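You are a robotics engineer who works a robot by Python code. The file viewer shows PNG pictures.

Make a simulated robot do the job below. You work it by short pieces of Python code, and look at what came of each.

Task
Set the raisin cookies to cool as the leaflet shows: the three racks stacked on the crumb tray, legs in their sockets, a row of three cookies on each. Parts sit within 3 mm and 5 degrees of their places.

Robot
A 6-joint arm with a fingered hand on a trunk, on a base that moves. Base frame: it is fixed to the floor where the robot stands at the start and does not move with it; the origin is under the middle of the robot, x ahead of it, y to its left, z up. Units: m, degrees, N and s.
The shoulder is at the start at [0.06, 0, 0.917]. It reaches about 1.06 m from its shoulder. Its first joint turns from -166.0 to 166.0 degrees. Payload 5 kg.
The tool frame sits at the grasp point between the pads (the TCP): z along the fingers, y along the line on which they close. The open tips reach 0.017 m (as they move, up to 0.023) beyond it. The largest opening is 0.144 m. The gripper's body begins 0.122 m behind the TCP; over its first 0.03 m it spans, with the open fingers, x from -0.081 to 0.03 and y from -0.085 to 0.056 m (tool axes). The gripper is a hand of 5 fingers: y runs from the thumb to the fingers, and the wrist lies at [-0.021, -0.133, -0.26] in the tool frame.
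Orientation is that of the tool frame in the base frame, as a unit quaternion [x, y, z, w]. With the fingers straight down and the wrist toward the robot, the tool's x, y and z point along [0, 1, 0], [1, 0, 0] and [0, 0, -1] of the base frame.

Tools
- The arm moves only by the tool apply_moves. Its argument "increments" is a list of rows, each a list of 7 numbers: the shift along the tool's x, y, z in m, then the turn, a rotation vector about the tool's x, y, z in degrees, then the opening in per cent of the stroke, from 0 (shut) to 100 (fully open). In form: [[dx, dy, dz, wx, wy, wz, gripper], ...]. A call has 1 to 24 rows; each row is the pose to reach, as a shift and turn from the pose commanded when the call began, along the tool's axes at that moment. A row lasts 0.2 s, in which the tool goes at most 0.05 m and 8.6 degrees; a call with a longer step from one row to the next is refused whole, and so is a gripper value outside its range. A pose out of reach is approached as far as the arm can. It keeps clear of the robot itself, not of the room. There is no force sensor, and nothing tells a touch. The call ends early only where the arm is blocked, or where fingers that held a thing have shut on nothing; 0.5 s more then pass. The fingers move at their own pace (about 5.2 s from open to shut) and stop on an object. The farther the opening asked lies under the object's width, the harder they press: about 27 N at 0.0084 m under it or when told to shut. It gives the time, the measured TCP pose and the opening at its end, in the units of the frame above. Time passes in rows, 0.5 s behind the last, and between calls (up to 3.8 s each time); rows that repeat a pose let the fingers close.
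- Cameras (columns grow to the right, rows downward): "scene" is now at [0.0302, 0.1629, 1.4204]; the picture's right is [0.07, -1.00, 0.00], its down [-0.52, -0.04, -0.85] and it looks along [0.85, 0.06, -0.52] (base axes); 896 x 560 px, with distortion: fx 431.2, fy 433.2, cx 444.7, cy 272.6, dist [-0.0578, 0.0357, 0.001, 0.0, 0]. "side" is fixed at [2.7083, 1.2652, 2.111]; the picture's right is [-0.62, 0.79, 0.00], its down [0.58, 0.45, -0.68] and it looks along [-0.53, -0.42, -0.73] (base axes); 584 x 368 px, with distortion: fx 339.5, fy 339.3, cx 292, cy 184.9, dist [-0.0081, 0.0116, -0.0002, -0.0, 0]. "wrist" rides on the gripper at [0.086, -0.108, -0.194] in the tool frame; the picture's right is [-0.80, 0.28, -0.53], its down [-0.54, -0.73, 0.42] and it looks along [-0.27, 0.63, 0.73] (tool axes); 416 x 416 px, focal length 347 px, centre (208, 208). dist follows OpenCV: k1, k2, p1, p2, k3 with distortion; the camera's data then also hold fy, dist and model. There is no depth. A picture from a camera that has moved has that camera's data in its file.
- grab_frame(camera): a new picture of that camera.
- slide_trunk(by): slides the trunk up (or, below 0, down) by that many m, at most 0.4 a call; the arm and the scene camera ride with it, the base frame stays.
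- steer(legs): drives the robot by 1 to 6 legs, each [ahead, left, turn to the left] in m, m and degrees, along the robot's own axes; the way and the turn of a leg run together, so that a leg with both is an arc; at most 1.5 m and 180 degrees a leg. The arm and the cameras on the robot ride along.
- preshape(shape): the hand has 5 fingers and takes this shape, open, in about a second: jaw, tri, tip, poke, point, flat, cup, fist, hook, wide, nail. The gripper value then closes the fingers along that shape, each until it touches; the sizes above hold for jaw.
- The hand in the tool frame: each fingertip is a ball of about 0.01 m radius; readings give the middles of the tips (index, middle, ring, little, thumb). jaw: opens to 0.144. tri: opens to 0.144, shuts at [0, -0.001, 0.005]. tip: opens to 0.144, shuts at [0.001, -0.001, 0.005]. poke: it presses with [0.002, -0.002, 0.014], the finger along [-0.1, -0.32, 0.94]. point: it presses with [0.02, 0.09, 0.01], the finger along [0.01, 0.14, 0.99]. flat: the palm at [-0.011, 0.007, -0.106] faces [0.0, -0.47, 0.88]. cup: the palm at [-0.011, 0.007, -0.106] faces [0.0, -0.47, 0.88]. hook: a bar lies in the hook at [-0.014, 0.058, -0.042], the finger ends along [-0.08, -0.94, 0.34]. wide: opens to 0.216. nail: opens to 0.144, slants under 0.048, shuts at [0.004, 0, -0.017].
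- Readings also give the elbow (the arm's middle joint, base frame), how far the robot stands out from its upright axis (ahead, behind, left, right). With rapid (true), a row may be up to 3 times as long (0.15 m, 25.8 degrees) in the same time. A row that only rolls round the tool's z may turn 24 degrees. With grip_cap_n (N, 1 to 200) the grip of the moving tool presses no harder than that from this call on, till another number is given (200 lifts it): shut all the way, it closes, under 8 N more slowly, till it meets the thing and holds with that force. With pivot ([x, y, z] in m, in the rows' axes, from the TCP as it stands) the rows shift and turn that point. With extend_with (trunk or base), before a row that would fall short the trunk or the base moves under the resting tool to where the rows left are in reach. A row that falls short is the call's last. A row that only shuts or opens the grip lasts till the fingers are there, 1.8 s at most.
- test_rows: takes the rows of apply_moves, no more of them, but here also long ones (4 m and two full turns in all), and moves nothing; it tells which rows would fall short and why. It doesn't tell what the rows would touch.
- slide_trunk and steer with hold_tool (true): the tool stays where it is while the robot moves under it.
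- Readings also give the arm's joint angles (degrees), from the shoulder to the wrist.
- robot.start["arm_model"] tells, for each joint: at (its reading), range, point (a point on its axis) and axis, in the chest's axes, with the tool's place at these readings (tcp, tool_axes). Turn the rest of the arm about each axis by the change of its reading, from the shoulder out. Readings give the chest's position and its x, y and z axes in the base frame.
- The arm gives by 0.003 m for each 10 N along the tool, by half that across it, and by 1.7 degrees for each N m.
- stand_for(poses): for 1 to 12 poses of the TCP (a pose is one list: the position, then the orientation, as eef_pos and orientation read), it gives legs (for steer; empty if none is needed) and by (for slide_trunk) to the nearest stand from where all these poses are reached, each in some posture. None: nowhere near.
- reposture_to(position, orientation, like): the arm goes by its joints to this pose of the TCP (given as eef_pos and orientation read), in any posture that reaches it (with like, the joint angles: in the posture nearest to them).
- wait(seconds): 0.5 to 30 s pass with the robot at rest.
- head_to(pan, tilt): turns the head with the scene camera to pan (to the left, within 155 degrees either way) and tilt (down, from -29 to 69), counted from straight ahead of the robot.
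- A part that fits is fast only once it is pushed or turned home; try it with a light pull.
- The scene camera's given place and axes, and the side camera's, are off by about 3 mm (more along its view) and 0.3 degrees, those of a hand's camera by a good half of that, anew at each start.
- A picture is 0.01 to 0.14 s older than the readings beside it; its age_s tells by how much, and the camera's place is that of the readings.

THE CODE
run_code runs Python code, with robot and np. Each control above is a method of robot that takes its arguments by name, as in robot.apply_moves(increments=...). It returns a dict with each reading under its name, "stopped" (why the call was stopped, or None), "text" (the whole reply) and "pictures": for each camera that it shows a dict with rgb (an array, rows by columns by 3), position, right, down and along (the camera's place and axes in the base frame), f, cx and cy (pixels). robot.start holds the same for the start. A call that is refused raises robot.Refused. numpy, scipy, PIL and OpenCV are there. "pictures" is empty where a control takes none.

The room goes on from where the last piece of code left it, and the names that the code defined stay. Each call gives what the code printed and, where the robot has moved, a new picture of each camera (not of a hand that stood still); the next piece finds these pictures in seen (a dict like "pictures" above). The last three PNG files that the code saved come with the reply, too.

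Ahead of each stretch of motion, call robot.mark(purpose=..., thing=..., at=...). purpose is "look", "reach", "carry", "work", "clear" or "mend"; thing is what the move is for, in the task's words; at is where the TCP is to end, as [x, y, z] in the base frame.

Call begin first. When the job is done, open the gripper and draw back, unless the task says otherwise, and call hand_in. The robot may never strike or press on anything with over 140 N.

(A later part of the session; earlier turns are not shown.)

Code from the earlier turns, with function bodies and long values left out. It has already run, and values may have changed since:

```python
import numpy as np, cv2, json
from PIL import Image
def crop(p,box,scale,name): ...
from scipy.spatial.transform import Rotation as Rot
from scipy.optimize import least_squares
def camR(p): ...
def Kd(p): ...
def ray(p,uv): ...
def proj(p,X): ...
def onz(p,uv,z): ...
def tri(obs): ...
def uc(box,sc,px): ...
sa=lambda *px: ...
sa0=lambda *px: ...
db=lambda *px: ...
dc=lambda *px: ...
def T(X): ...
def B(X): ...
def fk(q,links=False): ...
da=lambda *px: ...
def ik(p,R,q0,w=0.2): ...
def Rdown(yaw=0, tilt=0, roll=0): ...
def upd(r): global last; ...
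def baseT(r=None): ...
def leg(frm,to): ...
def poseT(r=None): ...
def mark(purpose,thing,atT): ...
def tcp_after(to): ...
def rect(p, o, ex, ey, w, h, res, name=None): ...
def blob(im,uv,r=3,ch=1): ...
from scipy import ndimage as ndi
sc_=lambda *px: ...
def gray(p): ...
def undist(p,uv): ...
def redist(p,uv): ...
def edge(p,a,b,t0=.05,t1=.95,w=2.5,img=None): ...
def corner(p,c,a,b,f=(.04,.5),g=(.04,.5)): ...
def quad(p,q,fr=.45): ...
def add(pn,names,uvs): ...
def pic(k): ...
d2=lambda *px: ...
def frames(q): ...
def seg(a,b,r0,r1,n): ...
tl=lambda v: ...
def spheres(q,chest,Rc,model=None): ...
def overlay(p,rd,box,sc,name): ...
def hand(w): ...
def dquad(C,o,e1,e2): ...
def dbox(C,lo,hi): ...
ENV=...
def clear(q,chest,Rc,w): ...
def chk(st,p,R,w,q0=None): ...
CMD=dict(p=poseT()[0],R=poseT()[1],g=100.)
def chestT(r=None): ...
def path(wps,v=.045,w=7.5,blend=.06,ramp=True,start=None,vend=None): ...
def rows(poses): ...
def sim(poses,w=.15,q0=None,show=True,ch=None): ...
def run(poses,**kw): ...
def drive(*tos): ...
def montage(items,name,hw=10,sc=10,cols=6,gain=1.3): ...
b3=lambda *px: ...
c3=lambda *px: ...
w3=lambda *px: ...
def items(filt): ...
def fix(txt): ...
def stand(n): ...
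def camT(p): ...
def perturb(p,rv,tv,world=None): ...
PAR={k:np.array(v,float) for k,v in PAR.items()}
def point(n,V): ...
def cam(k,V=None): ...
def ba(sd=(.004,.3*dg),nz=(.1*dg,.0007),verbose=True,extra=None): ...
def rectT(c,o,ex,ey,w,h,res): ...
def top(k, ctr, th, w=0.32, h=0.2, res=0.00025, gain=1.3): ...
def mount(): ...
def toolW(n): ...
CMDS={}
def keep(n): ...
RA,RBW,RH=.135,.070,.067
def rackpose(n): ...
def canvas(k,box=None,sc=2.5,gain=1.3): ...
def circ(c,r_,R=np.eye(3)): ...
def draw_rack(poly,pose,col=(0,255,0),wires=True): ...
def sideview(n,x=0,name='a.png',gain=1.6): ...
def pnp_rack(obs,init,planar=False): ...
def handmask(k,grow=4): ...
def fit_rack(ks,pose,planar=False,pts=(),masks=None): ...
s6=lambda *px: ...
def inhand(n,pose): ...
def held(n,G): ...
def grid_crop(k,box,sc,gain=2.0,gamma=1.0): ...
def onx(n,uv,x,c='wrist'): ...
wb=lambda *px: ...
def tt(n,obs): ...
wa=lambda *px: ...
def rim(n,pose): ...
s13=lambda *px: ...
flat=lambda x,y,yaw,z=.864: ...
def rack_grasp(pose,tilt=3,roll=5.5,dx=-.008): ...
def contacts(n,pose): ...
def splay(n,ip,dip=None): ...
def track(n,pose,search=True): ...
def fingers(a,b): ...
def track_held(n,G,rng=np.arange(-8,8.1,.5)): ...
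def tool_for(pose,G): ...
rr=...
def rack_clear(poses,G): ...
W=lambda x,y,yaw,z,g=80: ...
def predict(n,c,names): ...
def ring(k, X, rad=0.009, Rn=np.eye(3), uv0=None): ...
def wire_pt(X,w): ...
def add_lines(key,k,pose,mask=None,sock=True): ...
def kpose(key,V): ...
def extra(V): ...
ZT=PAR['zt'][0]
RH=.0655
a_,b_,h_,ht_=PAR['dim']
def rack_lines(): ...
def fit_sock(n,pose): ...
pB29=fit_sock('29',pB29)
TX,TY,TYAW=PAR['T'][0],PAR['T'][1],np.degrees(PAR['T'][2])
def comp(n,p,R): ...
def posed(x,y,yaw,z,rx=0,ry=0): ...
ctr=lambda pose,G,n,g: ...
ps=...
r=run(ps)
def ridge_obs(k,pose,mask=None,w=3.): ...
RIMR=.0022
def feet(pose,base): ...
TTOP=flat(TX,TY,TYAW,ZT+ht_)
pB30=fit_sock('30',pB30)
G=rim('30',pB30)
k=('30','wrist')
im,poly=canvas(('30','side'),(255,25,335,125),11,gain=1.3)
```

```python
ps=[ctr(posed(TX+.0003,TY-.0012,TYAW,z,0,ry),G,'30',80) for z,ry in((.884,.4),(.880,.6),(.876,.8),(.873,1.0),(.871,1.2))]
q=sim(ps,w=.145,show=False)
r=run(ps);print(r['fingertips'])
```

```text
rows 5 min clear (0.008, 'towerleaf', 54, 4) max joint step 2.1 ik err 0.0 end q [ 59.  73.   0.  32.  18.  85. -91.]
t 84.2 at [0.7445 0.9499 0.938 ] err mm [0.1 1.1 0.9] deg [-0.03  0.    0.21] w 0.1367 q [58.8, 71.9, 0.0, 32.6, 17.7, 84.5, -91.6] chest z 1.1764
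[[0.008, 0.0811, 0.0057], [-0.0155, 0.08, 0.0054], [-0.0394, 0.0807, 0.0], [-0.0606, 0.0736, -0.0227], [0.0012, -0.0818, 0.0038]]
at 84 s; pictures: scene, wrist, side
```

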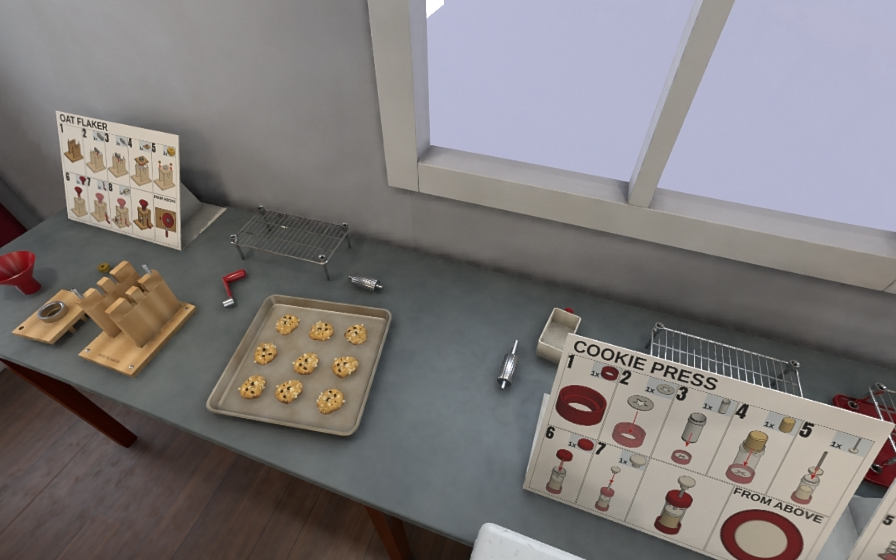

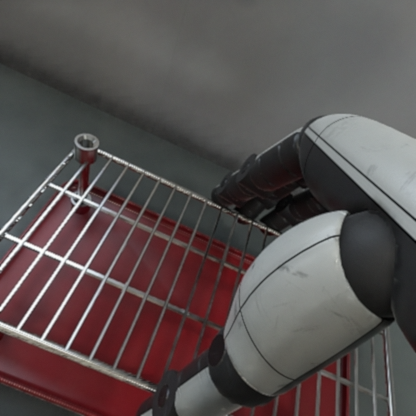

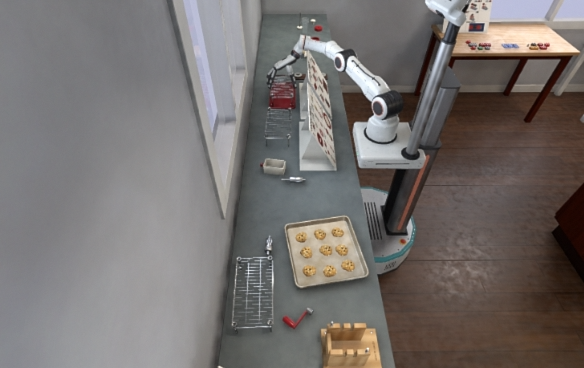

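```python
keep('31')
pB31=track_held('31',G);pB31=fit_sock('31',pB31);G31=rim('31',pB31);contacts('31',pB31);feet(pB31,TTOP)
def views(n,pose,base,gain=1.6):
    im,poly=canvas((n,'wrist'),(0,100,200,400),4,gain=gain);draw_rack(poly,pose,wires=False)
    for sx in(-1,1): poly(circ(base[0]+base[1]@[sx*b_,a_,0],.009),(255,255,0))
    Image.fromarray(im).save('b.png')
    im,poly=canvas((n,'scene'),(796,335,896,500),7,gain=1.4);draw_rack(poly,pose,wires=False)
    for sx in(-1,1): poly(circ(base[0]+base[1]@[sx*b_,a_,0],.009),(255,255,0))
    Image.fromarray(im).save('a.png')
    im,poly=canvas((n,'side'),(255,25,335,125),11,gain=1.3);Image.fromarray(im).save('c.png')
views('31',pB31,TTOP)
```

```text
31 tool [0.7425 0.9494 0.9392] off cmd mm [-1.9  0.6  2.1] deg [-0.21  0.08  0.14]
13.751355853316763 (np.float64(1.5), 1.5, 0, 0)
fit [('31', 'wrist')] n [268] med 0.1 feet ctr [0.7415 0.9423 0.8717] rpy [0.3705 1.3953 0.3525]
socket off [ 0.3175 -0.0449] -0.4 32
fit [('31', 'wrist')] n [267] med 0.12 feet ctr [0.7415 0.9424 0.8715] rpy [0.4566 1.3715 0.3356]
rim in tool: near [-0.0074 -0.0694 -0.0026] far [-0.0083  0.0705  0.003 ]
index [ 0.4 10.7 -1.4] | middle [-1.   9.5  4. ] | ring [-1.2 10.1  4.7] | little [  3.    2.9 -11.4] | thumb [ -1.1 -12.3   3.9] | 
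fl [-1.1 -1.6 -7.7]  nl [-1.  -1.4 -4.8]  fr [-1.4 -1.6 -9.7]  nr [-1.3 -1.4 -6.8]
at 84 s; pictures: b.png, a.png, c.png
```

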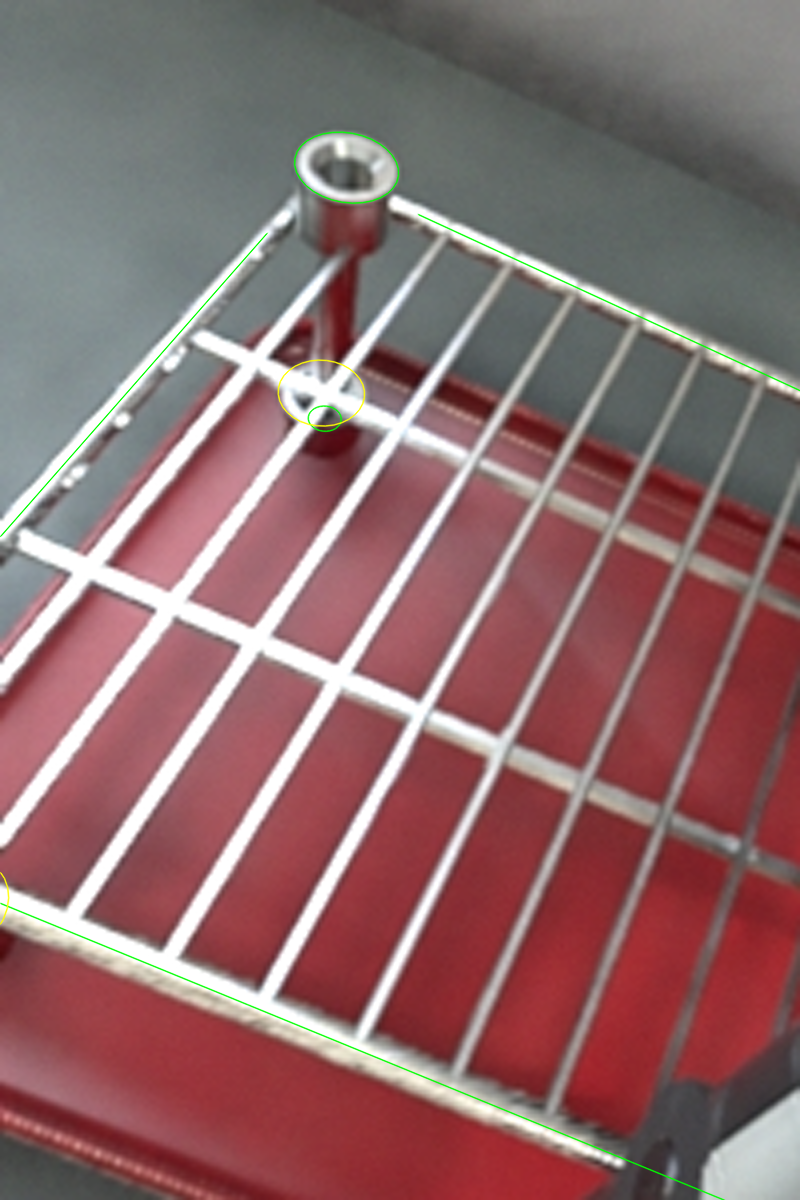

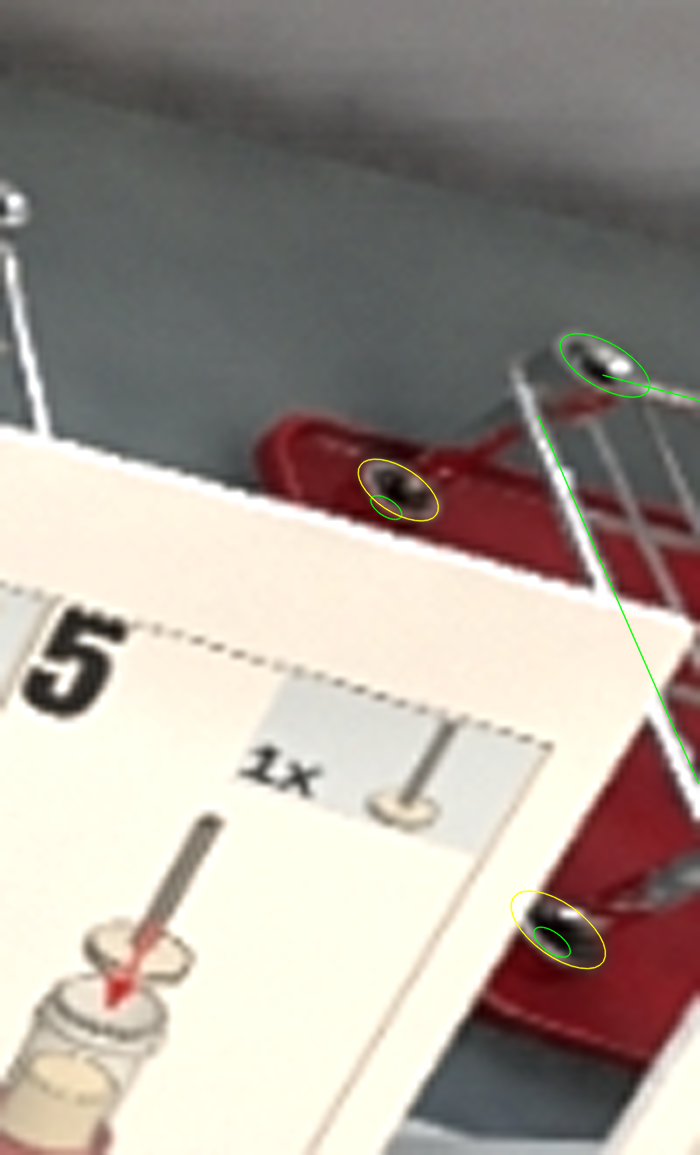

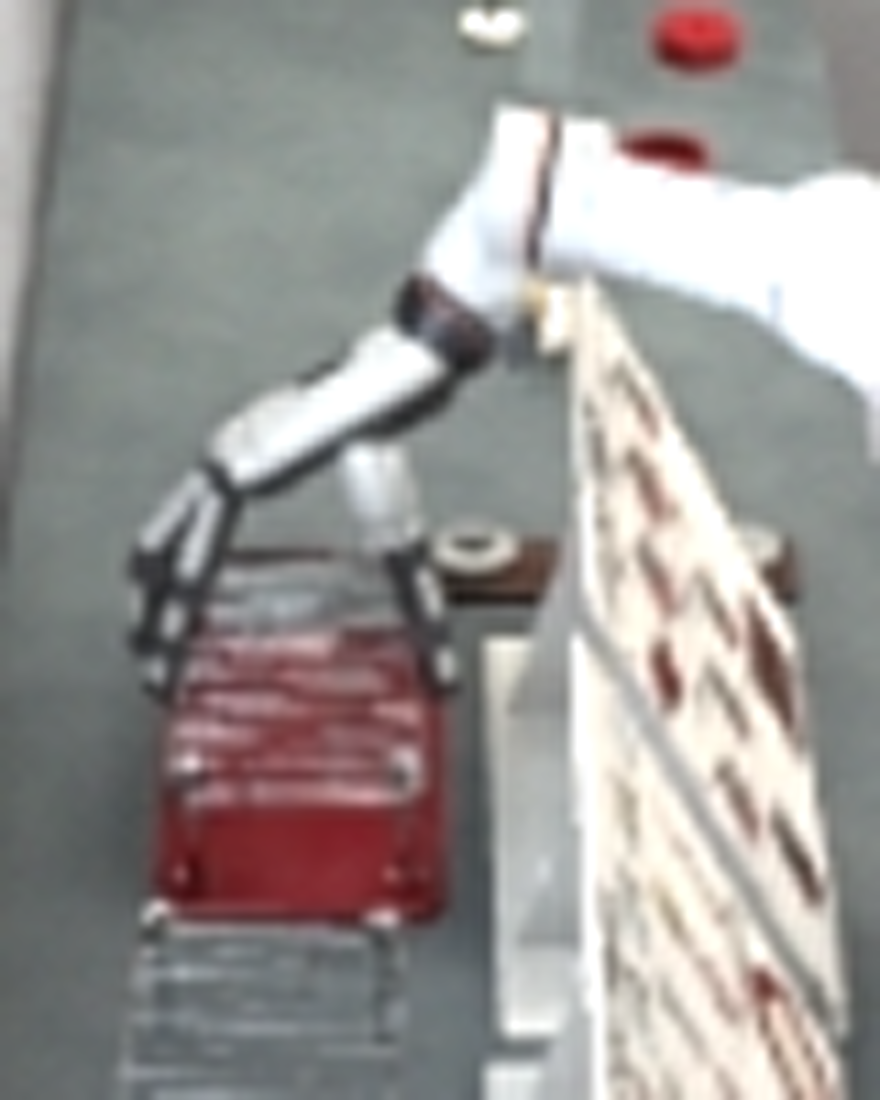

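```python
p0,R0_=CMD['p'].copy(),CMD['R'].copy()
r=run([(p0-[0,0,.003],R0_,80)])
mark('clear','rack',p0+[.01,0,.07])
ps=[(p0-[0,0,.003],R0_,100)]+[(p0+[0,0,z],R0_,100) for z in(.001,.008,.02)]
ps+=path([(p0+[.008,.02,.075],Rdown(0,2,8),100)],v=.035,start=ps[-1])
q=sim(ps,w=.145,show=False)
r=run(ps);print(r['fingertips'])
```

```text
t 84.6 at [0.7434 0.9471 0.9388] err mm [-1.  -1.8  4.7] deg [-0.1  -0.2   0.08] w 0.1366 q [58.9, 72.1, 0.0, 32.6, 17.9, 84.3, -91.8] chest z 1.1765
rows 6 min clear (0.005, 'towerleaf', 54, 0) max joint step 10.0 ik err 0.0 end q [ 55.  57.   0.  47.  15.  76. -87.]
t 86.7 at [0.7533 0.97   1.013 ] err mm [0.8 1.1 0.9] deg [ 0.04  0.2  -0.12] w 0.1369 q [55.2, 56.8, 0.0, 47.4, 14.6, 76.6, -86.9] chest z 1.1764
[[0.0089, 0.0822, 0.0042], [-0.016, 0.0819, 0.0055], [-0.04, 0.0827, 0.0004], [-0.0601, 0.0748, -0.025], [0.0007, -0.0835, 0.0033]]
at 87 s; pictures: scene, wrist, side
```

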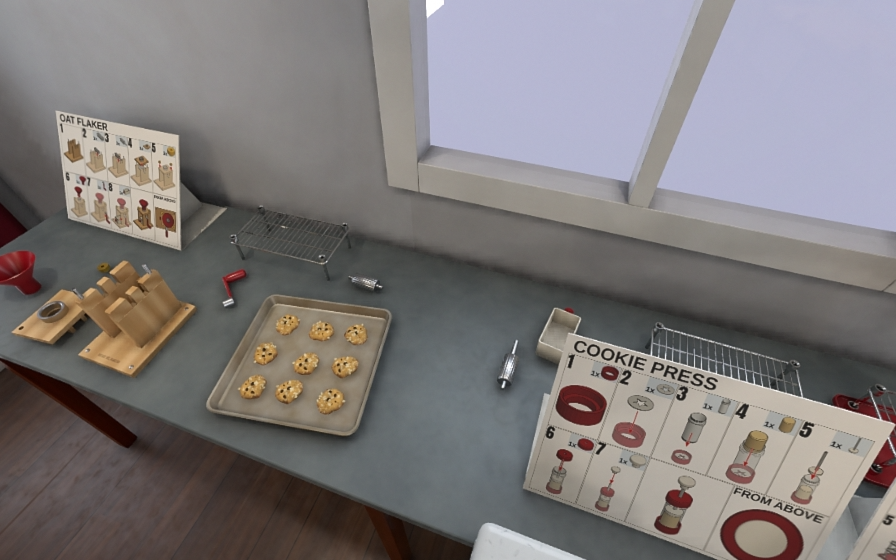

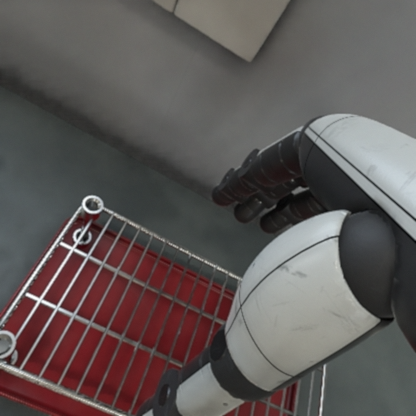

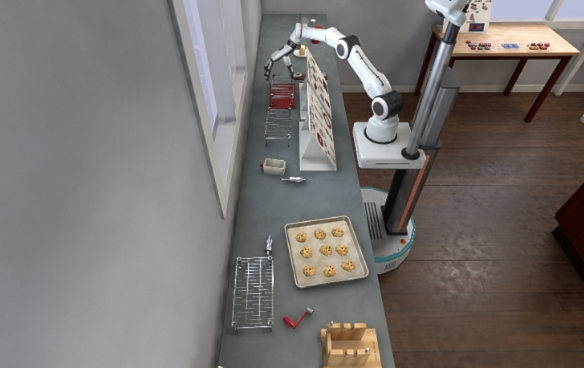

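```python
keep('32')
def find(n,pose,dz=np.arange(-.006,.0061,.001),dxy=(-.002,0,.002),mask=None):
    k=(n,'wrist');m=handmask(k) if mask is None else mask;g=gray(pic(k));hp=ndi.gaussian_filter(np.minimum(np.abs(g-ndi.median_filter(g,11)),40)*m,.8)
    X=np.vstack([np.linspace(u,v,80 if t!='x' else 20) for u,v,t in rack_lines()])@pose[1].T;c=cam(k)
    def sc(d): uv=proj(c,pose[0]+d+X);return ndi.map_coordinates(hp,[uv[:,1],uv[:,0]],order=1).mean()
    d=max(([x,y,z] for x in dxy for y in dxy for z in dz),key=sc)
    return fit_rack([k],(pose[0]+d,pose[1]),masks={k:m})
L1=find('32',flat(TX,TY,TYAW,.868));L1=fit_sock('32',L1);feet(L1,TTOP)
im,poly=canvas(('32','wrist'),(0,170,200,416),5,gain=1.6);draw_rack(poly,L1,wires=False)
for nm in('Tfl','Tnl'): poly(circ(point(nm,PAR),.009),(255,255,0))
Image.fromarray(im).save('b.png')
Image.fromarray(np.hstack([grid_crop((n,'scene'),(826,370,896,560),5,1.1,1) for n in('29','31','32')])).save('a.png')
Image.fromarray(np.hstack([grid_crop((n,'side'),(265,45,340,135),7,1.1,1) for n in('28','32')])).save('c.png')
```

```text
32 tool [0.7517 0.9695 1.014 ] off cmd mm [-0.7  0.7  1.9] deg [ 0.13  0.18 -0.08]
fit [('32', 'wrist')] n [279] med 0.09 feet ctr [0.7414 0.9422 0.8692] rpy [0.3162 0.0694 0.4134]
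socket off [ 0.0933 -0.2691] -0.16 32
fit [('32', 'wrist')] n [279] med 0.09 feet ctr [0.7414 0.9423 0.8692] rpy [0.3959 0.0276 0.4103]
fl [-1.3 -1.6 -8.7]  nl [-1.3 -1.7 -8.7]  fr [ -1.3  -1.6 -10.5]  nr [ -1.3  -1.7 -10.4]
at 87 s; pictures: b.png, a.png, c.png
```

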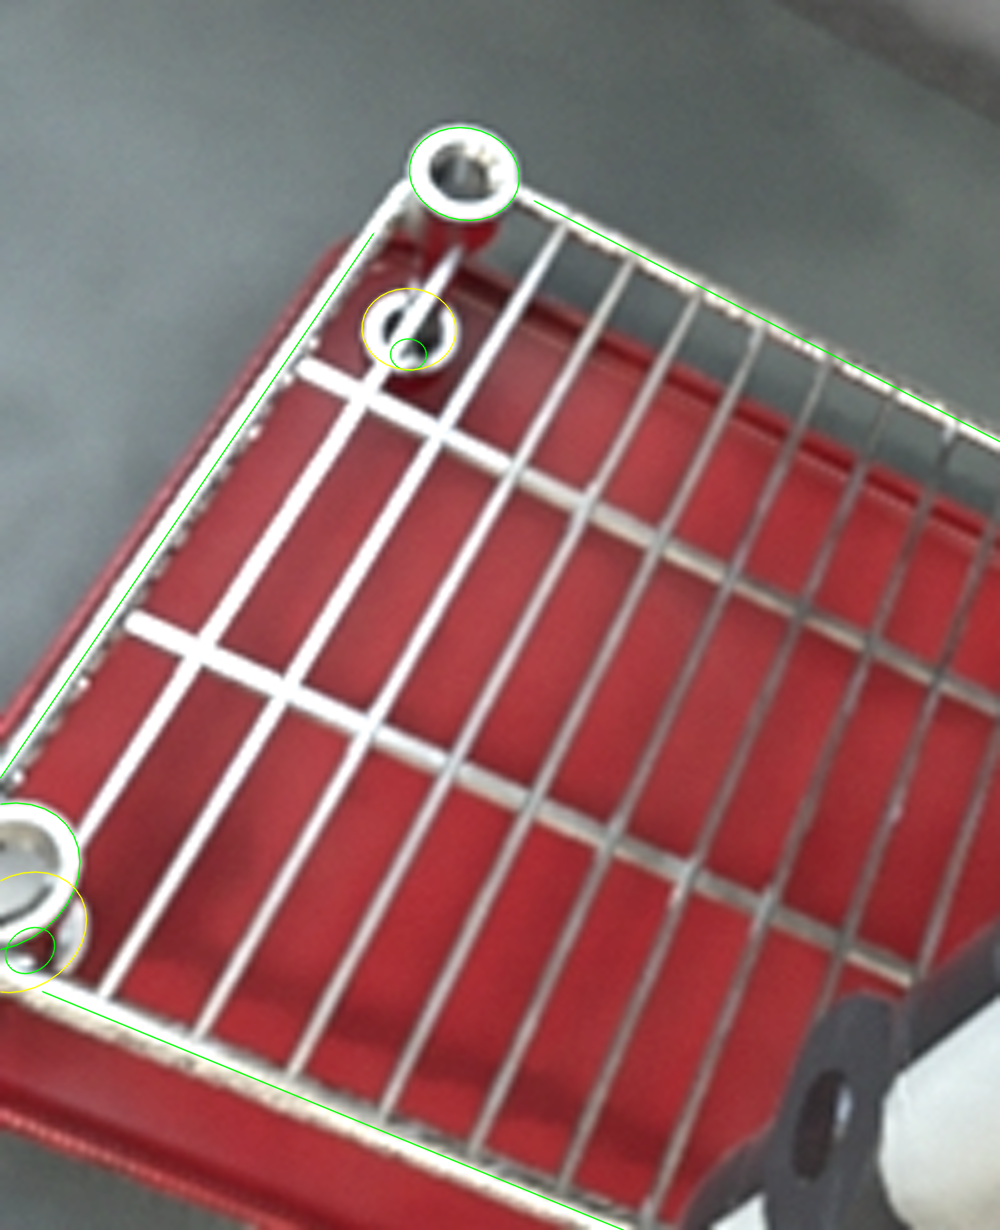

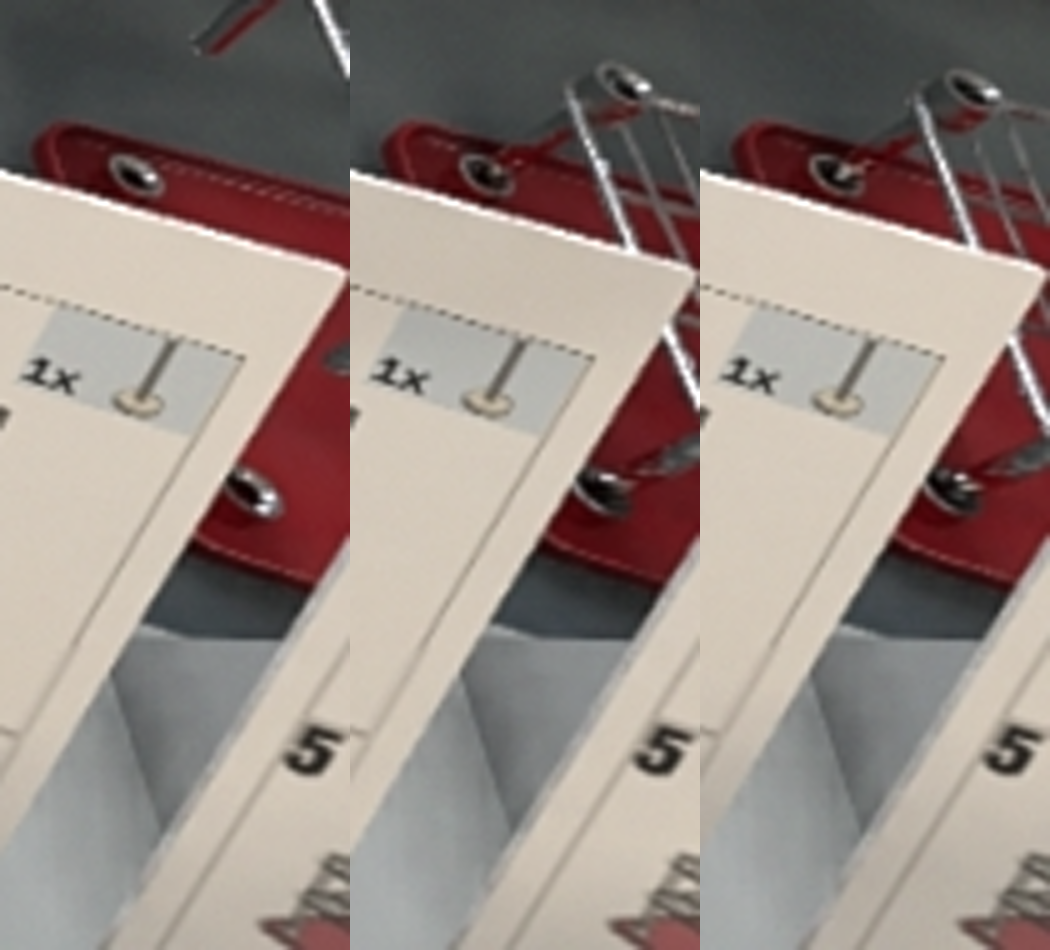

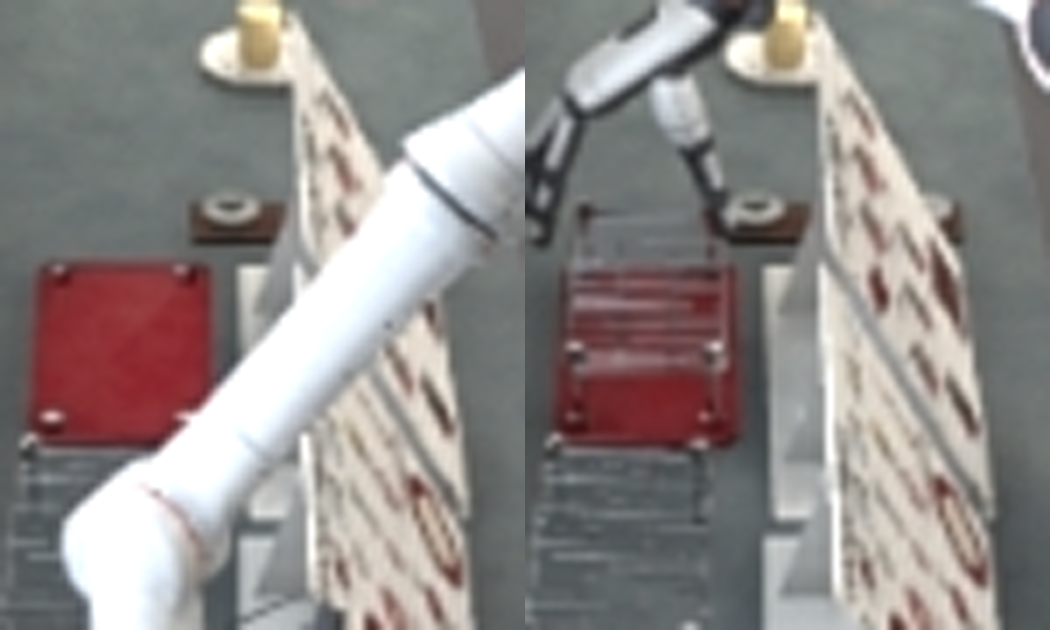

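```python
for n,key in(('4','A'),('5','B'),('7','r7'),('14','r14'),('19','r18')):
    _=fit_rack([(n,'wrist')],kpose(key,PAR))
im,poly=canvas(('29','wrist'),(0,350,50,400),12,gain=2.2)
X=point('Tnl',PAR);poly(circ(X,.009))
for d,col in((.003,(0,255,255)),(.010,(255,255,0)),(.014,(255,0,255))): poly(circ(X-[0,0,d],.005),col)
im2,poly=canvas(('30','wrist'),(60,190,110,240),12,gain=2.2)
im3,poly=canvas(('1','scene'),(580,290,620,330),15,gain=1.8);X=point('Tnr',PAR);poly(circ(X,.009));poly(circ(X-[0,0,.012],.009),(255,255,0));poly(circ(X-[0,0,.0175],.009),(0,255,255))
im4,poly=canvas(('32','scene'),(846,375,896,425),12,gain=1.6);draw_rack(poly,L1,wires=False);poly(circ(point('Tfl',PAR),.009),(255,255,0))
Image.fromarray(np.vstack([np.hstack([im,im2]),np.hstack([im3,im4])])).save('a.png')
Image.fromarray(np.hstack([grid_crop(('29','wrist'),(0,350,50,400),12,1.8,.7),grid_crop(('4','wrist'),(17,207,67,257),12,1.1,1)])).save('b.png')
k=('32','scene');u1=ring(k,L1[0]+L1[1]@[b_,a_,h_]);u0=ring(('29','scene'),point('Tfl',PAR));print(u1,u0)
print(tri([(cam(k),u1[0]),(cam(('32','wrist')),ring(('32','wrist'),L1[0]+L1[1]@[b_,a_,h_])[0])]),tri([(cam(('29','scene')),u0[0]),(cam(('32','wrist')),ring(('32','wrist'),point('Tfl',PAR))[0])]),point('Tfl',PAR))
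```

```text
fit [('4', 'wrist')] n [541] med 0.05 feet ctr [0.7568 1.3272 0.8621] rpy [ 0.4998  0.3084 -1.5974]
fit [('5', 'wrist')] n [356] med 0.16 feet ctr [0.667  1.8523 0.861 ] rpy [-0.0508  0.3811 91.8146]
fit [('7', 'wrist')] n [322] med 0.2 feet ctr [0.6419 1.865  0.8609] rpy [ 0.0166  0.0906 89.9669]
fit [('14', 'wrist')] n [357] med 0.25 feet ctr [0.641  1.8302 0.861 ] rpy [-0.3225  0.1677 88.3705]
fit [('19', 'wrist')] n [297] med 0.13 feet ctr [0.6403 1.7987 0.8609] rpy [ 0.5273 -0.1146 88.4532]
(array([880.5241, 387.9369]), np.float64(-0.05), 27) (array([852.7775, 404.6879]), np.float64(-0.09), 32)
(array([0.8027, 1.0684, 0.9471]), [array([-0. , -0.1]), array([-0. ,  0.2])]) (array([0.8026, 1.0695, 0.8787]), [array([0., 0.]), array([ 0. , -0.1])]) [0.8029 1.0703 0.8788]
at 87 s; pictures: a.png, b.png
```

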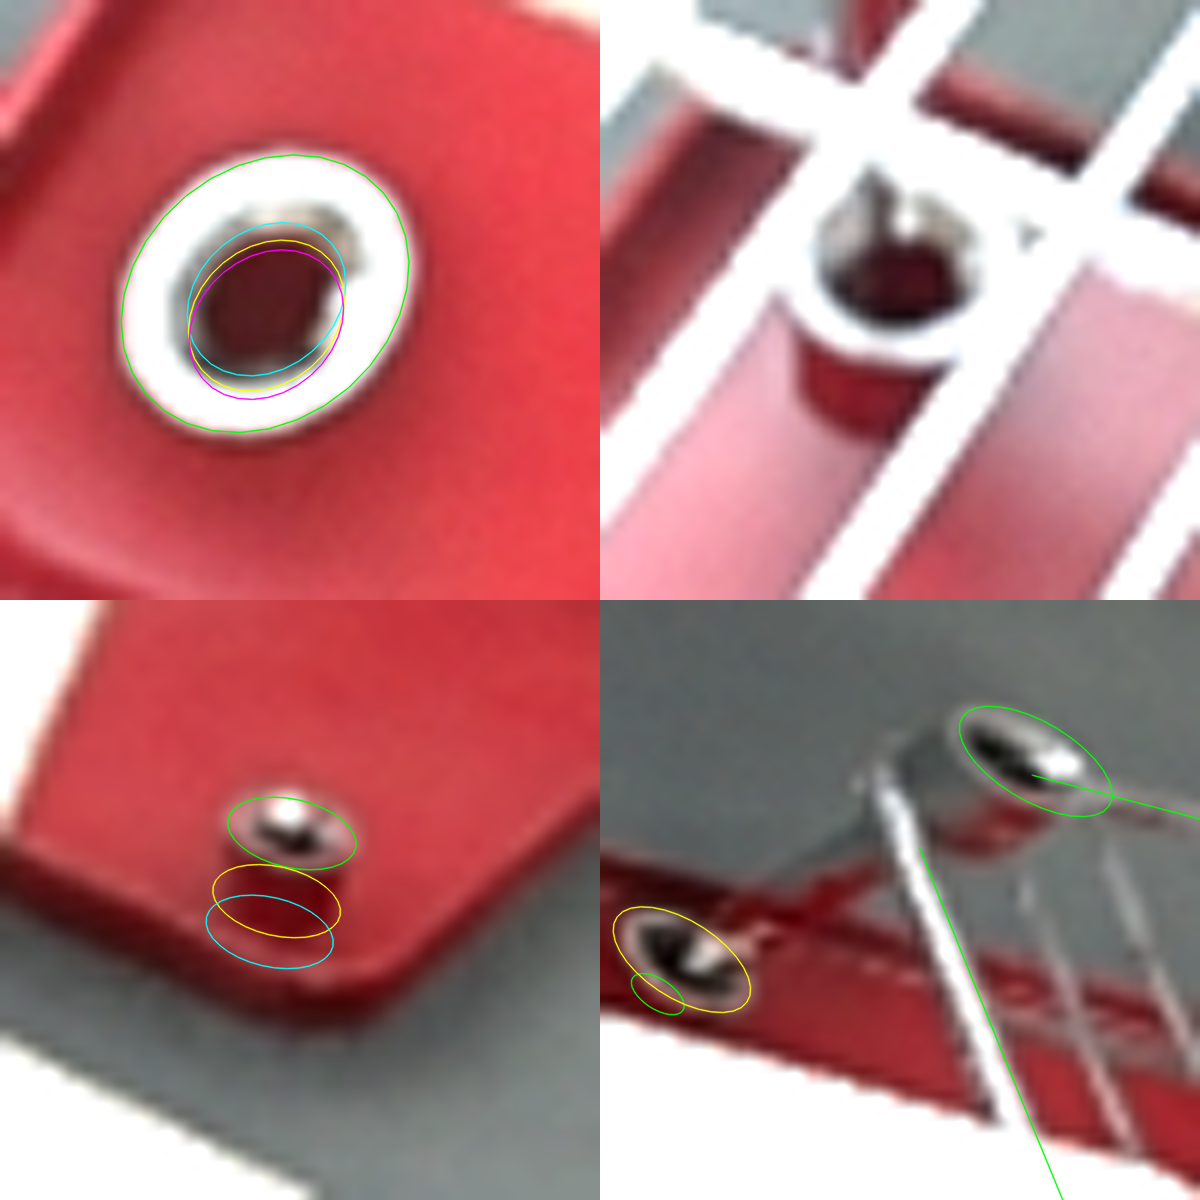

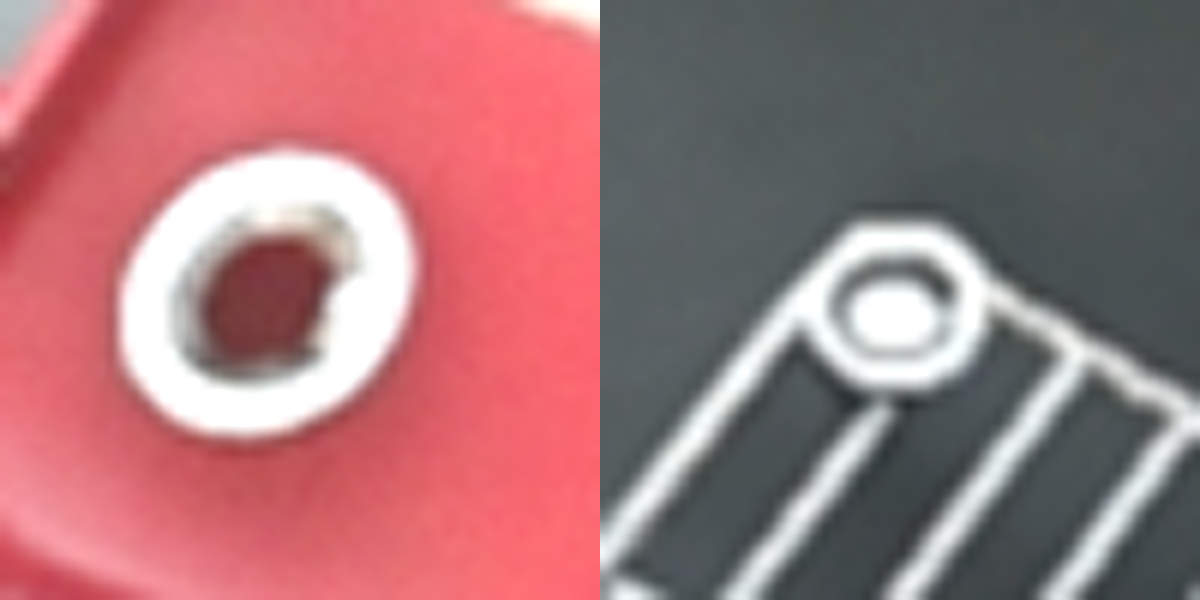

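```python
def cmask(k):
    im=pic(k)['rgb'].astype(float);im=ndi.gaussian_filter(im,(.5,.5,0))
    return np.log((im[...,0]+5)/(im[...,2]+5))
CK0=np.array([onz(cam(('32','scene')),u,ZT+.008)[:2] for u in [(356,334),(345,365),(330.5,400),(320.5,330),(305,363),(288.5,391),(286.5,324),(264.5,353),(252,386)]])
print(CK0)
VK=[(n,'wrist') for n in('5','7','8','10','14','18','19','21','28')]+[('32','scene'),('3','scene'),('0','side')]
ims=[]
for k in [('32','scene'),('0','side'),('7','wrist'),('10','wrist')]:
    ims.append(np.clip(rectT(cam(k),[.72,2.32,ZT+.007],[0,-1,0],[-1,0,0],.36,.36,.0006)*1.2,0,255).astype(np.uint8))
Image.fromarray(np.vstack([np.hstack(ims[:2]),np.hstack(ims[2:])])).save('a.png')
Image.fromarray(grid_crop(('28','wrist'),(0,0,210,155),6,1.3,.9)).save('b.png')
Image.fromarray(np.vstack([grid_crop(('1','scene'),(215,160,315,200),12,1.2,1),grid_crop(('0','scene'),(265,130,365,170),12,1.2,1)])).save('c.png')
```

```text
[[0.6365 2.0645]
 [0.5583 2.0497]
 [0.4782 2.0389]
 [0.6193 2.1447]
 [0.5338 2.1318]
 [0.4664 2.1285]
 [0.6075 2.2267]
 [0.5253 2.228 ]
 [0.4503 2.2052]]
at 87 s; pictures: a.png, b.png, c.png
```

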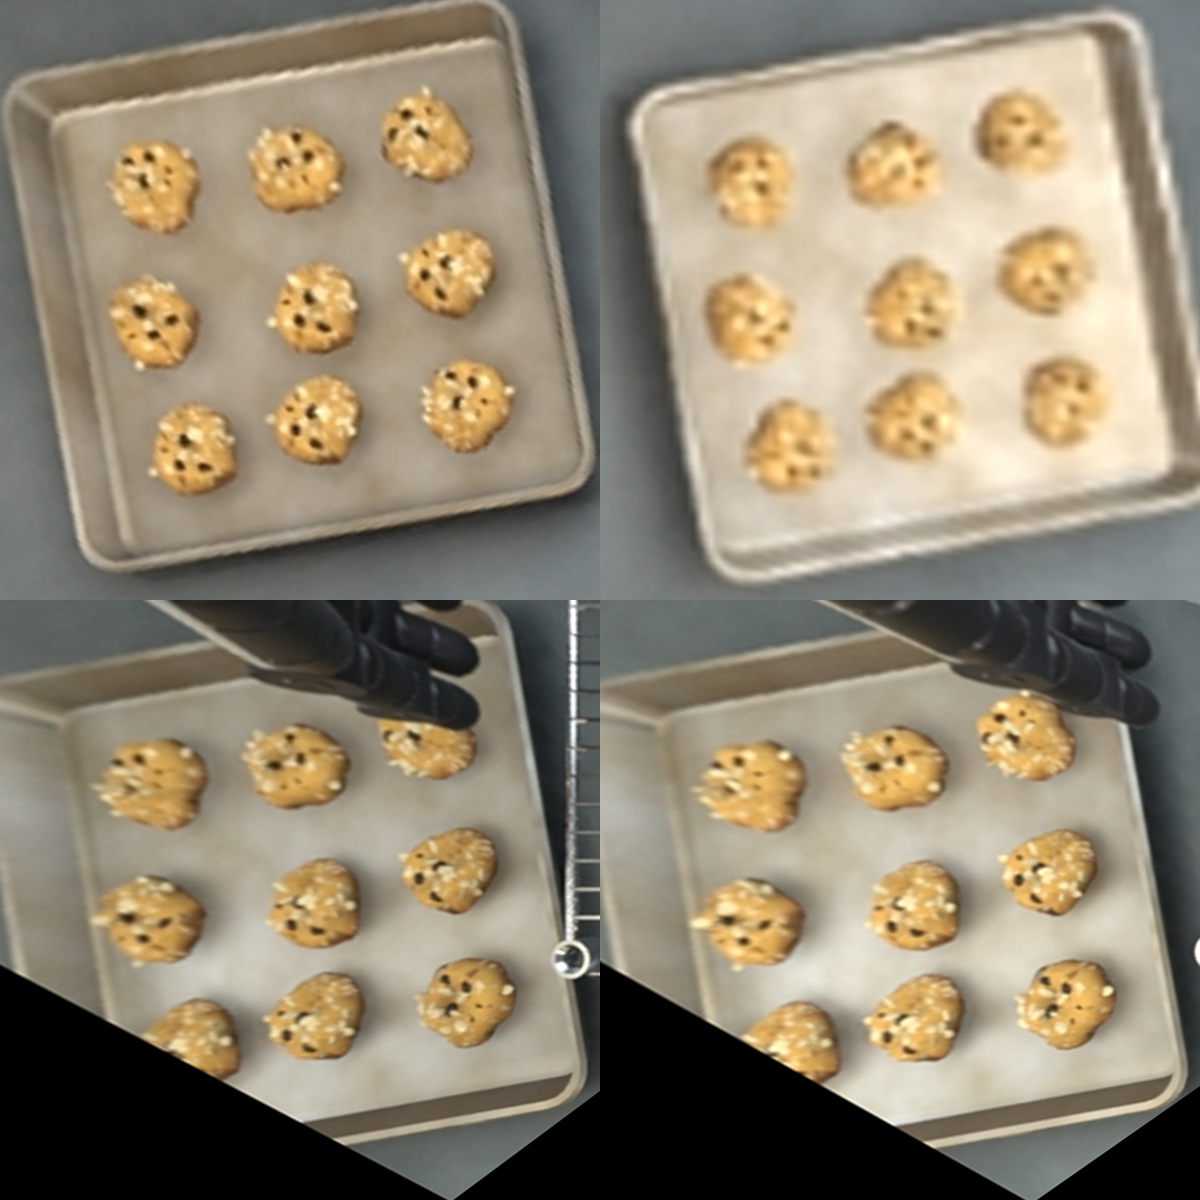

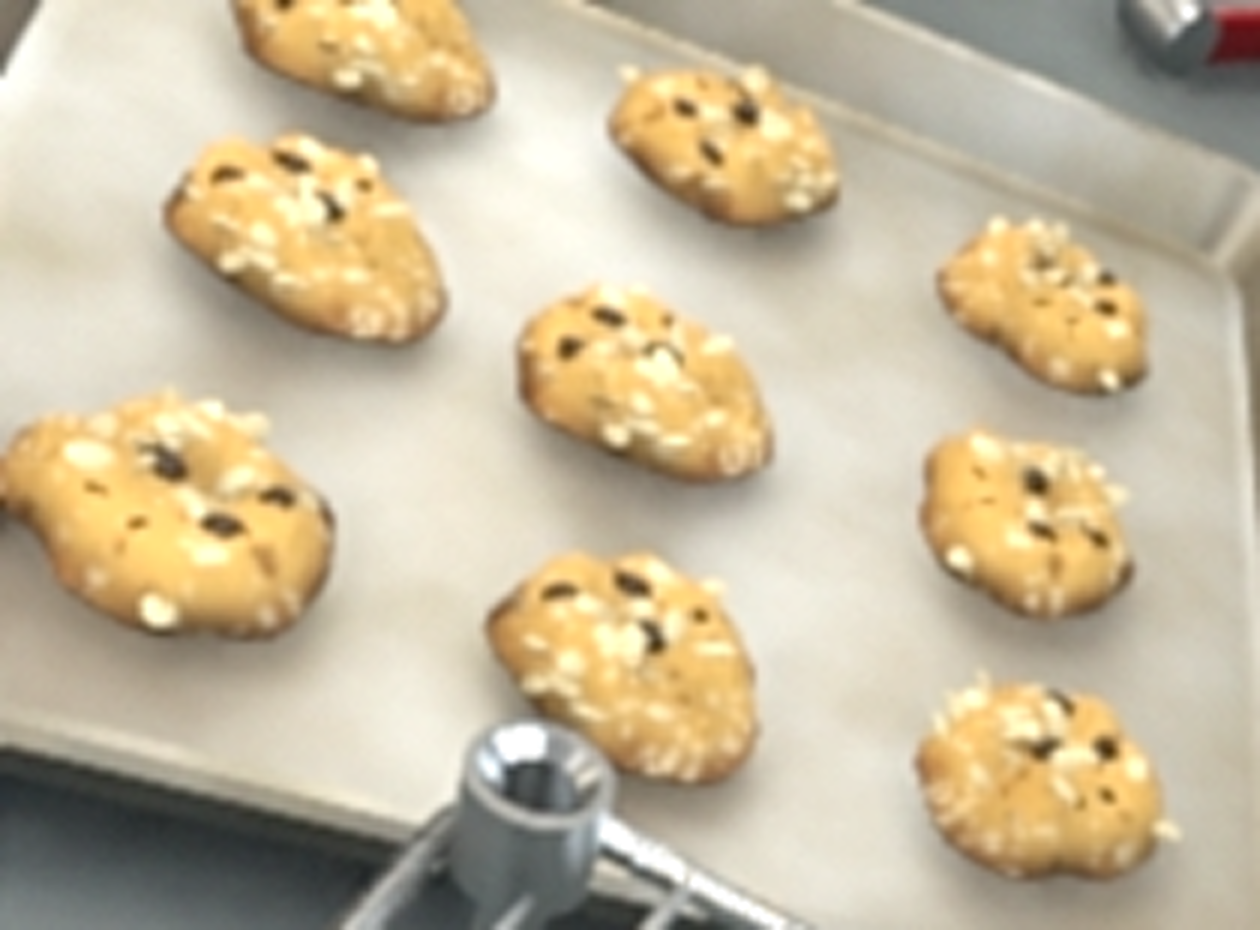

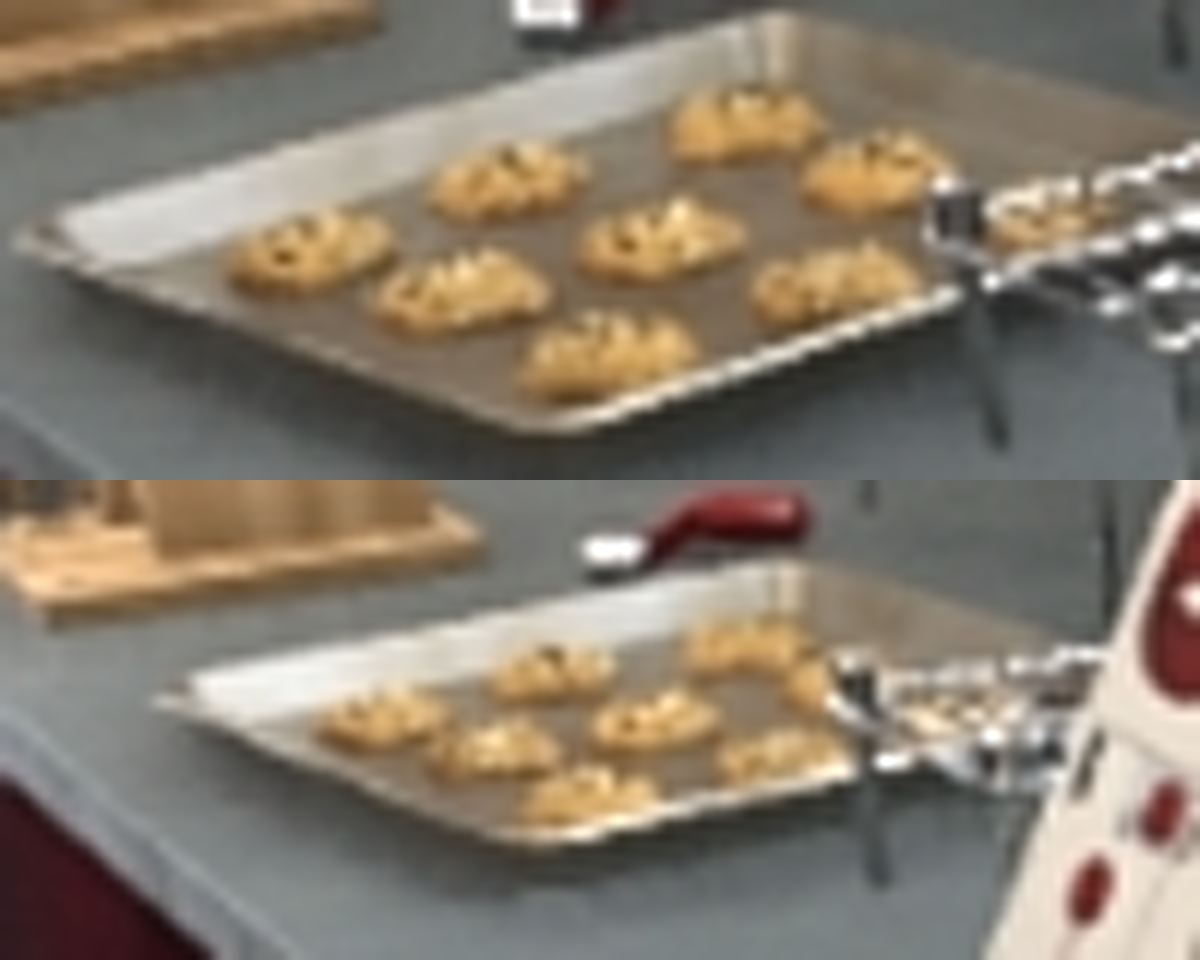

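```python
rz=[[(420,133),(403,111),(391,133)],[(446,263),(425,274),(440,293)],[(457,402),(472,382),(451,374)],[(282,164),(308,160),(294,141)],[(308,298),(302,322),(324,328)],[(313,412),(296,430),(316,443)],[(143,180),(149,157),(127,161)],[(140,312),(153,333),(172,321)],[(184,441),(181,465),(204,468)]]
def dark(k,uv,r_):
    im=pic(k)['rgb'][...,0].astype(float);uv=np.array(uv,float)
    for _ in range(6):
        x0,y0=np.round(uv).astype(int);h=int(r_)+2
        if min(x0,y0)<h or x0>=im.shape[1]-h or y0>=im.shape[0]-h: return None
        yy,xx=np.mgrid[y0-h:y0+h+1,x0-h:x0+h+1];v=im[yy,xx];m=np.clip(r_+.5-np.hypot(xx-uv[0],yy-uv[1]),0,1)
        hi=np.percentile(v[m>0],75);lo=v[m>0].min();w=np.clip(lo+.6*(hi-lo)-v,0,None)*m
        if w.sum()==0: return None
        uv=np.array([(w*xx).sum(),(w*yy).sum()])/w.sum()
    return uv if lo<.68*hi and hi>70 else None
ks=('32','scene');cs=cam(ks);RO=[];RW=np.zeros((9,3,3))
for i in range(9):
    for j in range(3):
        u,v=rz[i][j];uv=proj(cs,[.72-v*.0006,2.32-u*.0006,ZT+.007])[0];d=dark(ks,uv,2.2);uv=uv if d is None else d
        RO.append((i,j,ks,uv));RW[i,j]=onz(cs,uv,ZT+.016)
for k in VK[:9]+[('3','scene')]:
    c=cam(k);m=handmask(k) if k[0] not in('18','3') else np.ones(c['rgb'].shape[:2],bool)
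    for i in range(9):
        for j in range(3):
            uv=proj(c,RW[i,j])[0];r_=max(2,.005*c['f']/np.linalg.norm(RW[i,j]-c['position']));d=dark(k,uv,r_)
            if d is not None and np.linalg.norm(d-uv)<r_ and m[int(d[1]),int(d[0])]: RO.append((i,j,k,d))
def rot2(t): return np.array([[np.cos(t),-np.sin(t),0],[np.sin(t),np.cos(t),0],[0,0,1]])
yaw0=np.array([np.arctan2(*((RW[i,1]+RW[i,2])/2-RW[i,0])[1::-1]) for i in range(9)])
CKP=np.c_[CK0,yaw0];RL=np.mean([(RW[i]-[*CK0[i],ZT])@rot2(yaw0[i]) for i in range(9)],0)
def sil(k,ctr,mask=None,n=36,rmin=.017,rmax=.036):
    # support points of the cookie's outline, as rays
    c=cam(k);im=cmask(k);out=[];u0=proj(c,ctr)[0]
    for t in np.linspace(0,2*np.pi,n,endpoint=False):
        rr=np.arange(rmin,rmax,.0003);uv=proj(c,ctr+rr[:,None]*np.array([np.cos(t),np.sin(t),0]))
        if uv.min()<1 or uv[:,0].max()>im.shape[1]-2 or uv[:,1].max()>im.shape[0]-2: continue
        if mask is not None and not mask[uv[:,1].astype(int),uv[:,0].astype(int)].all(): continue
        v=ndi.map_coordinates(im,[uv[:,1],uv[:,0]],order=1);bg=v[-4:].mean();hi=np.percentile(v,85)
        if hi-bg<.3: continue
        j=np.nonzero(v>bg+.4*(hi-bg))[0][-1];out.append(uv[min(j,len(uv)-2)]*.5+uv[min(j+1,len(uv)-1)]*.5)
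    return np.array(out)
TH_=np.linspace(0,2*np.pi,48,endpoint=False);PH_=np.linspace(0,np.pi/2*.95,9)
def ck_mesh(sp):
    r0,z0,H,pw=sp[:4];rr=r0+sum(sp[4+2*j]*np.cos((j+2)*TH_)+sp[5+2*j]*np.sin((j+2)*TH_) for j in range(5))
    return np.vstack([np.c_[rr*np.cos(TH_)*np.cos(f)**(2/pw),rr*np.sin(TH_)*np.cos(f)**(2/pw),np.full(48,z0+(H-z0)*np.sin(f)**(2/pw))] for f in PH_])
from scipy.spatial import ConvexHull
def sil_res(c,X,pts):
    eq=ConvexHull(proj(c,X)).equations;return (pts@eq[:,:2].T+eq[:,2]).max(1)
SO=[]
for k in[('32','scene'),('3','scene'),('0','side'),('5','wrist'),('7','wrist'),('21','wrist'),('28','wrist')]:
    m=handmask(k) if k[1]=='wrist' else None
    for i in range(9):
        p_=sil(k,np.array([*CK0[i],ZT+.008]),m,rmax=.036 if k[1]!='wrist' else .040)
        if len(p_)>8: SO.append((i,k,p_))
CC={k:cam(k) for k in VK}
def f(x):
    P_=x[:27].reshape(9,3);L=x[27:36].reshape(3,3);sp=x[36:].copy();sp[3]*=1000;M=ck_mesh(sp)
    res=[(proj(CC[k],rot2(P_[i,2])@L[j]+[*P_[i,:2],ZT])[0]-uv)*2 for i,j,k,uv in RO]
    res+=[sil_res(CC[k],M@rot2(P_[i,2]).T+[*P_[i,:2],ZT],p_) for i,k,p_ in SO]
    return np.concatenate(res)
r_=least_squares(f,np.r_[CKP.ravel(),RL.ravel(),.026,.004,.017,.0025,np.zeros(10)],loss='soft_l1',f_scale=.5,x_scale=np.r_[np.tile([.001,.001,.05],9),np.full(23,.001)],max_nfev=12)
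CKP=r_.x[:27].reshape(9,3);RL=r_.x[27:36].reshape(3,3);SP=r_.x[36:].copy();SP[3]*=1000
print(np.c_[CKP[:,:2],np.degrees(CKP[:,2])],RL,SP,np.median(np.abs(r_.fun)),len(RO))
M=ck_mesh(SP);rr=np.hypot(*M[:48,:2].T);print(np.round(rr*1000,1));print('widths',np.round((rr[:24]+rr[24:])*1000,1))
def draw_ck(k,im,box,sc,pose):
    c=cam(k);uv=proj(c,pose[0]+M@pose[1].T);hl=uv[ConvexHull(uv).vertices]
    cv2.polylines(im,[(((hl-box[:2]+.5)*sc-.5)*16).astype(np.int32)],True,(0,255,0),1,cv2.LINE_AA,4)
    for u in proj(c,pose[0]+RL@pose[1].T): cv2.circle(im,tuple(((u-box[:2]+.5)*sc-.5).astype(int).tolist()),3,(0,255,255),-1)
for k,box,sc,nm in[(('7','wrist'),(50,0,280,200),5,'a.png'),(('32','scene'),(200,290,400,440),6,'b.png')]:
    im,_=canvas(k,box,sc,1.2)
    for i in range(9): draw_ck(k,im,box,sc,(np.array([*CKP[i,:2],ZT]),rot2(CKP[i,2])))
    Image.fromarray(im).save(nm)
```

```text
code89:41: RuntimeWarning: divide by zero encountered in scalar power
  return np.vstack([np.c_[rr*np.cos(TH_)*np.cos(f)**(2/pw),rr*np.sin(TH_)*np.cos(f)**(2/pw),np.full(48,z0+(H-z0)*np.sin(f)**(2/pw))] for f in PH_])
code89:55: RuntimeWarning: invalid value encountered in matmul
  res+=[sil_res(CC[k],M@rot2(P_[i,2]).T+[*P_[i,:2],ZT],p_) for i,k,p_ in SO]
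Traceback (most recent call last):
  File "code89", line 57, in <module>
    r_=least_squares(f,np.r_[CKP.ravel(),RL.ravel(),.026,.004,.017,.0025,np.zeros(10)],loss='soft_l1',f_scale=.5,x_scale=np.r_[np.tile([.001,.001,.05],9),np.full(23,.001)],max_nfev=12)
  File "code89", line 55, in f
    res+=[sil_res(CC[k],M@rot2(P_[i,2]).T+[*P_[i,:2],ZT],p_) for i,k,p_ in SO]
          ~~~~~~~^^^^^^^^^^^^^^^^^^^^^^^^^^^^^^^^^^^^^^^^^^^
  File "code89", line 44, in sil_res
    eq=ConvexHull(proj(c,X)).equations;return (pts@eq[:,:2].T+eq[:,2]).max(1)
       ~~~~~~~~~~^^^^^^^^^^^
ValueError: Points cannot contain NaN
at 87 s; pictures: none, as the robot has not moved
```

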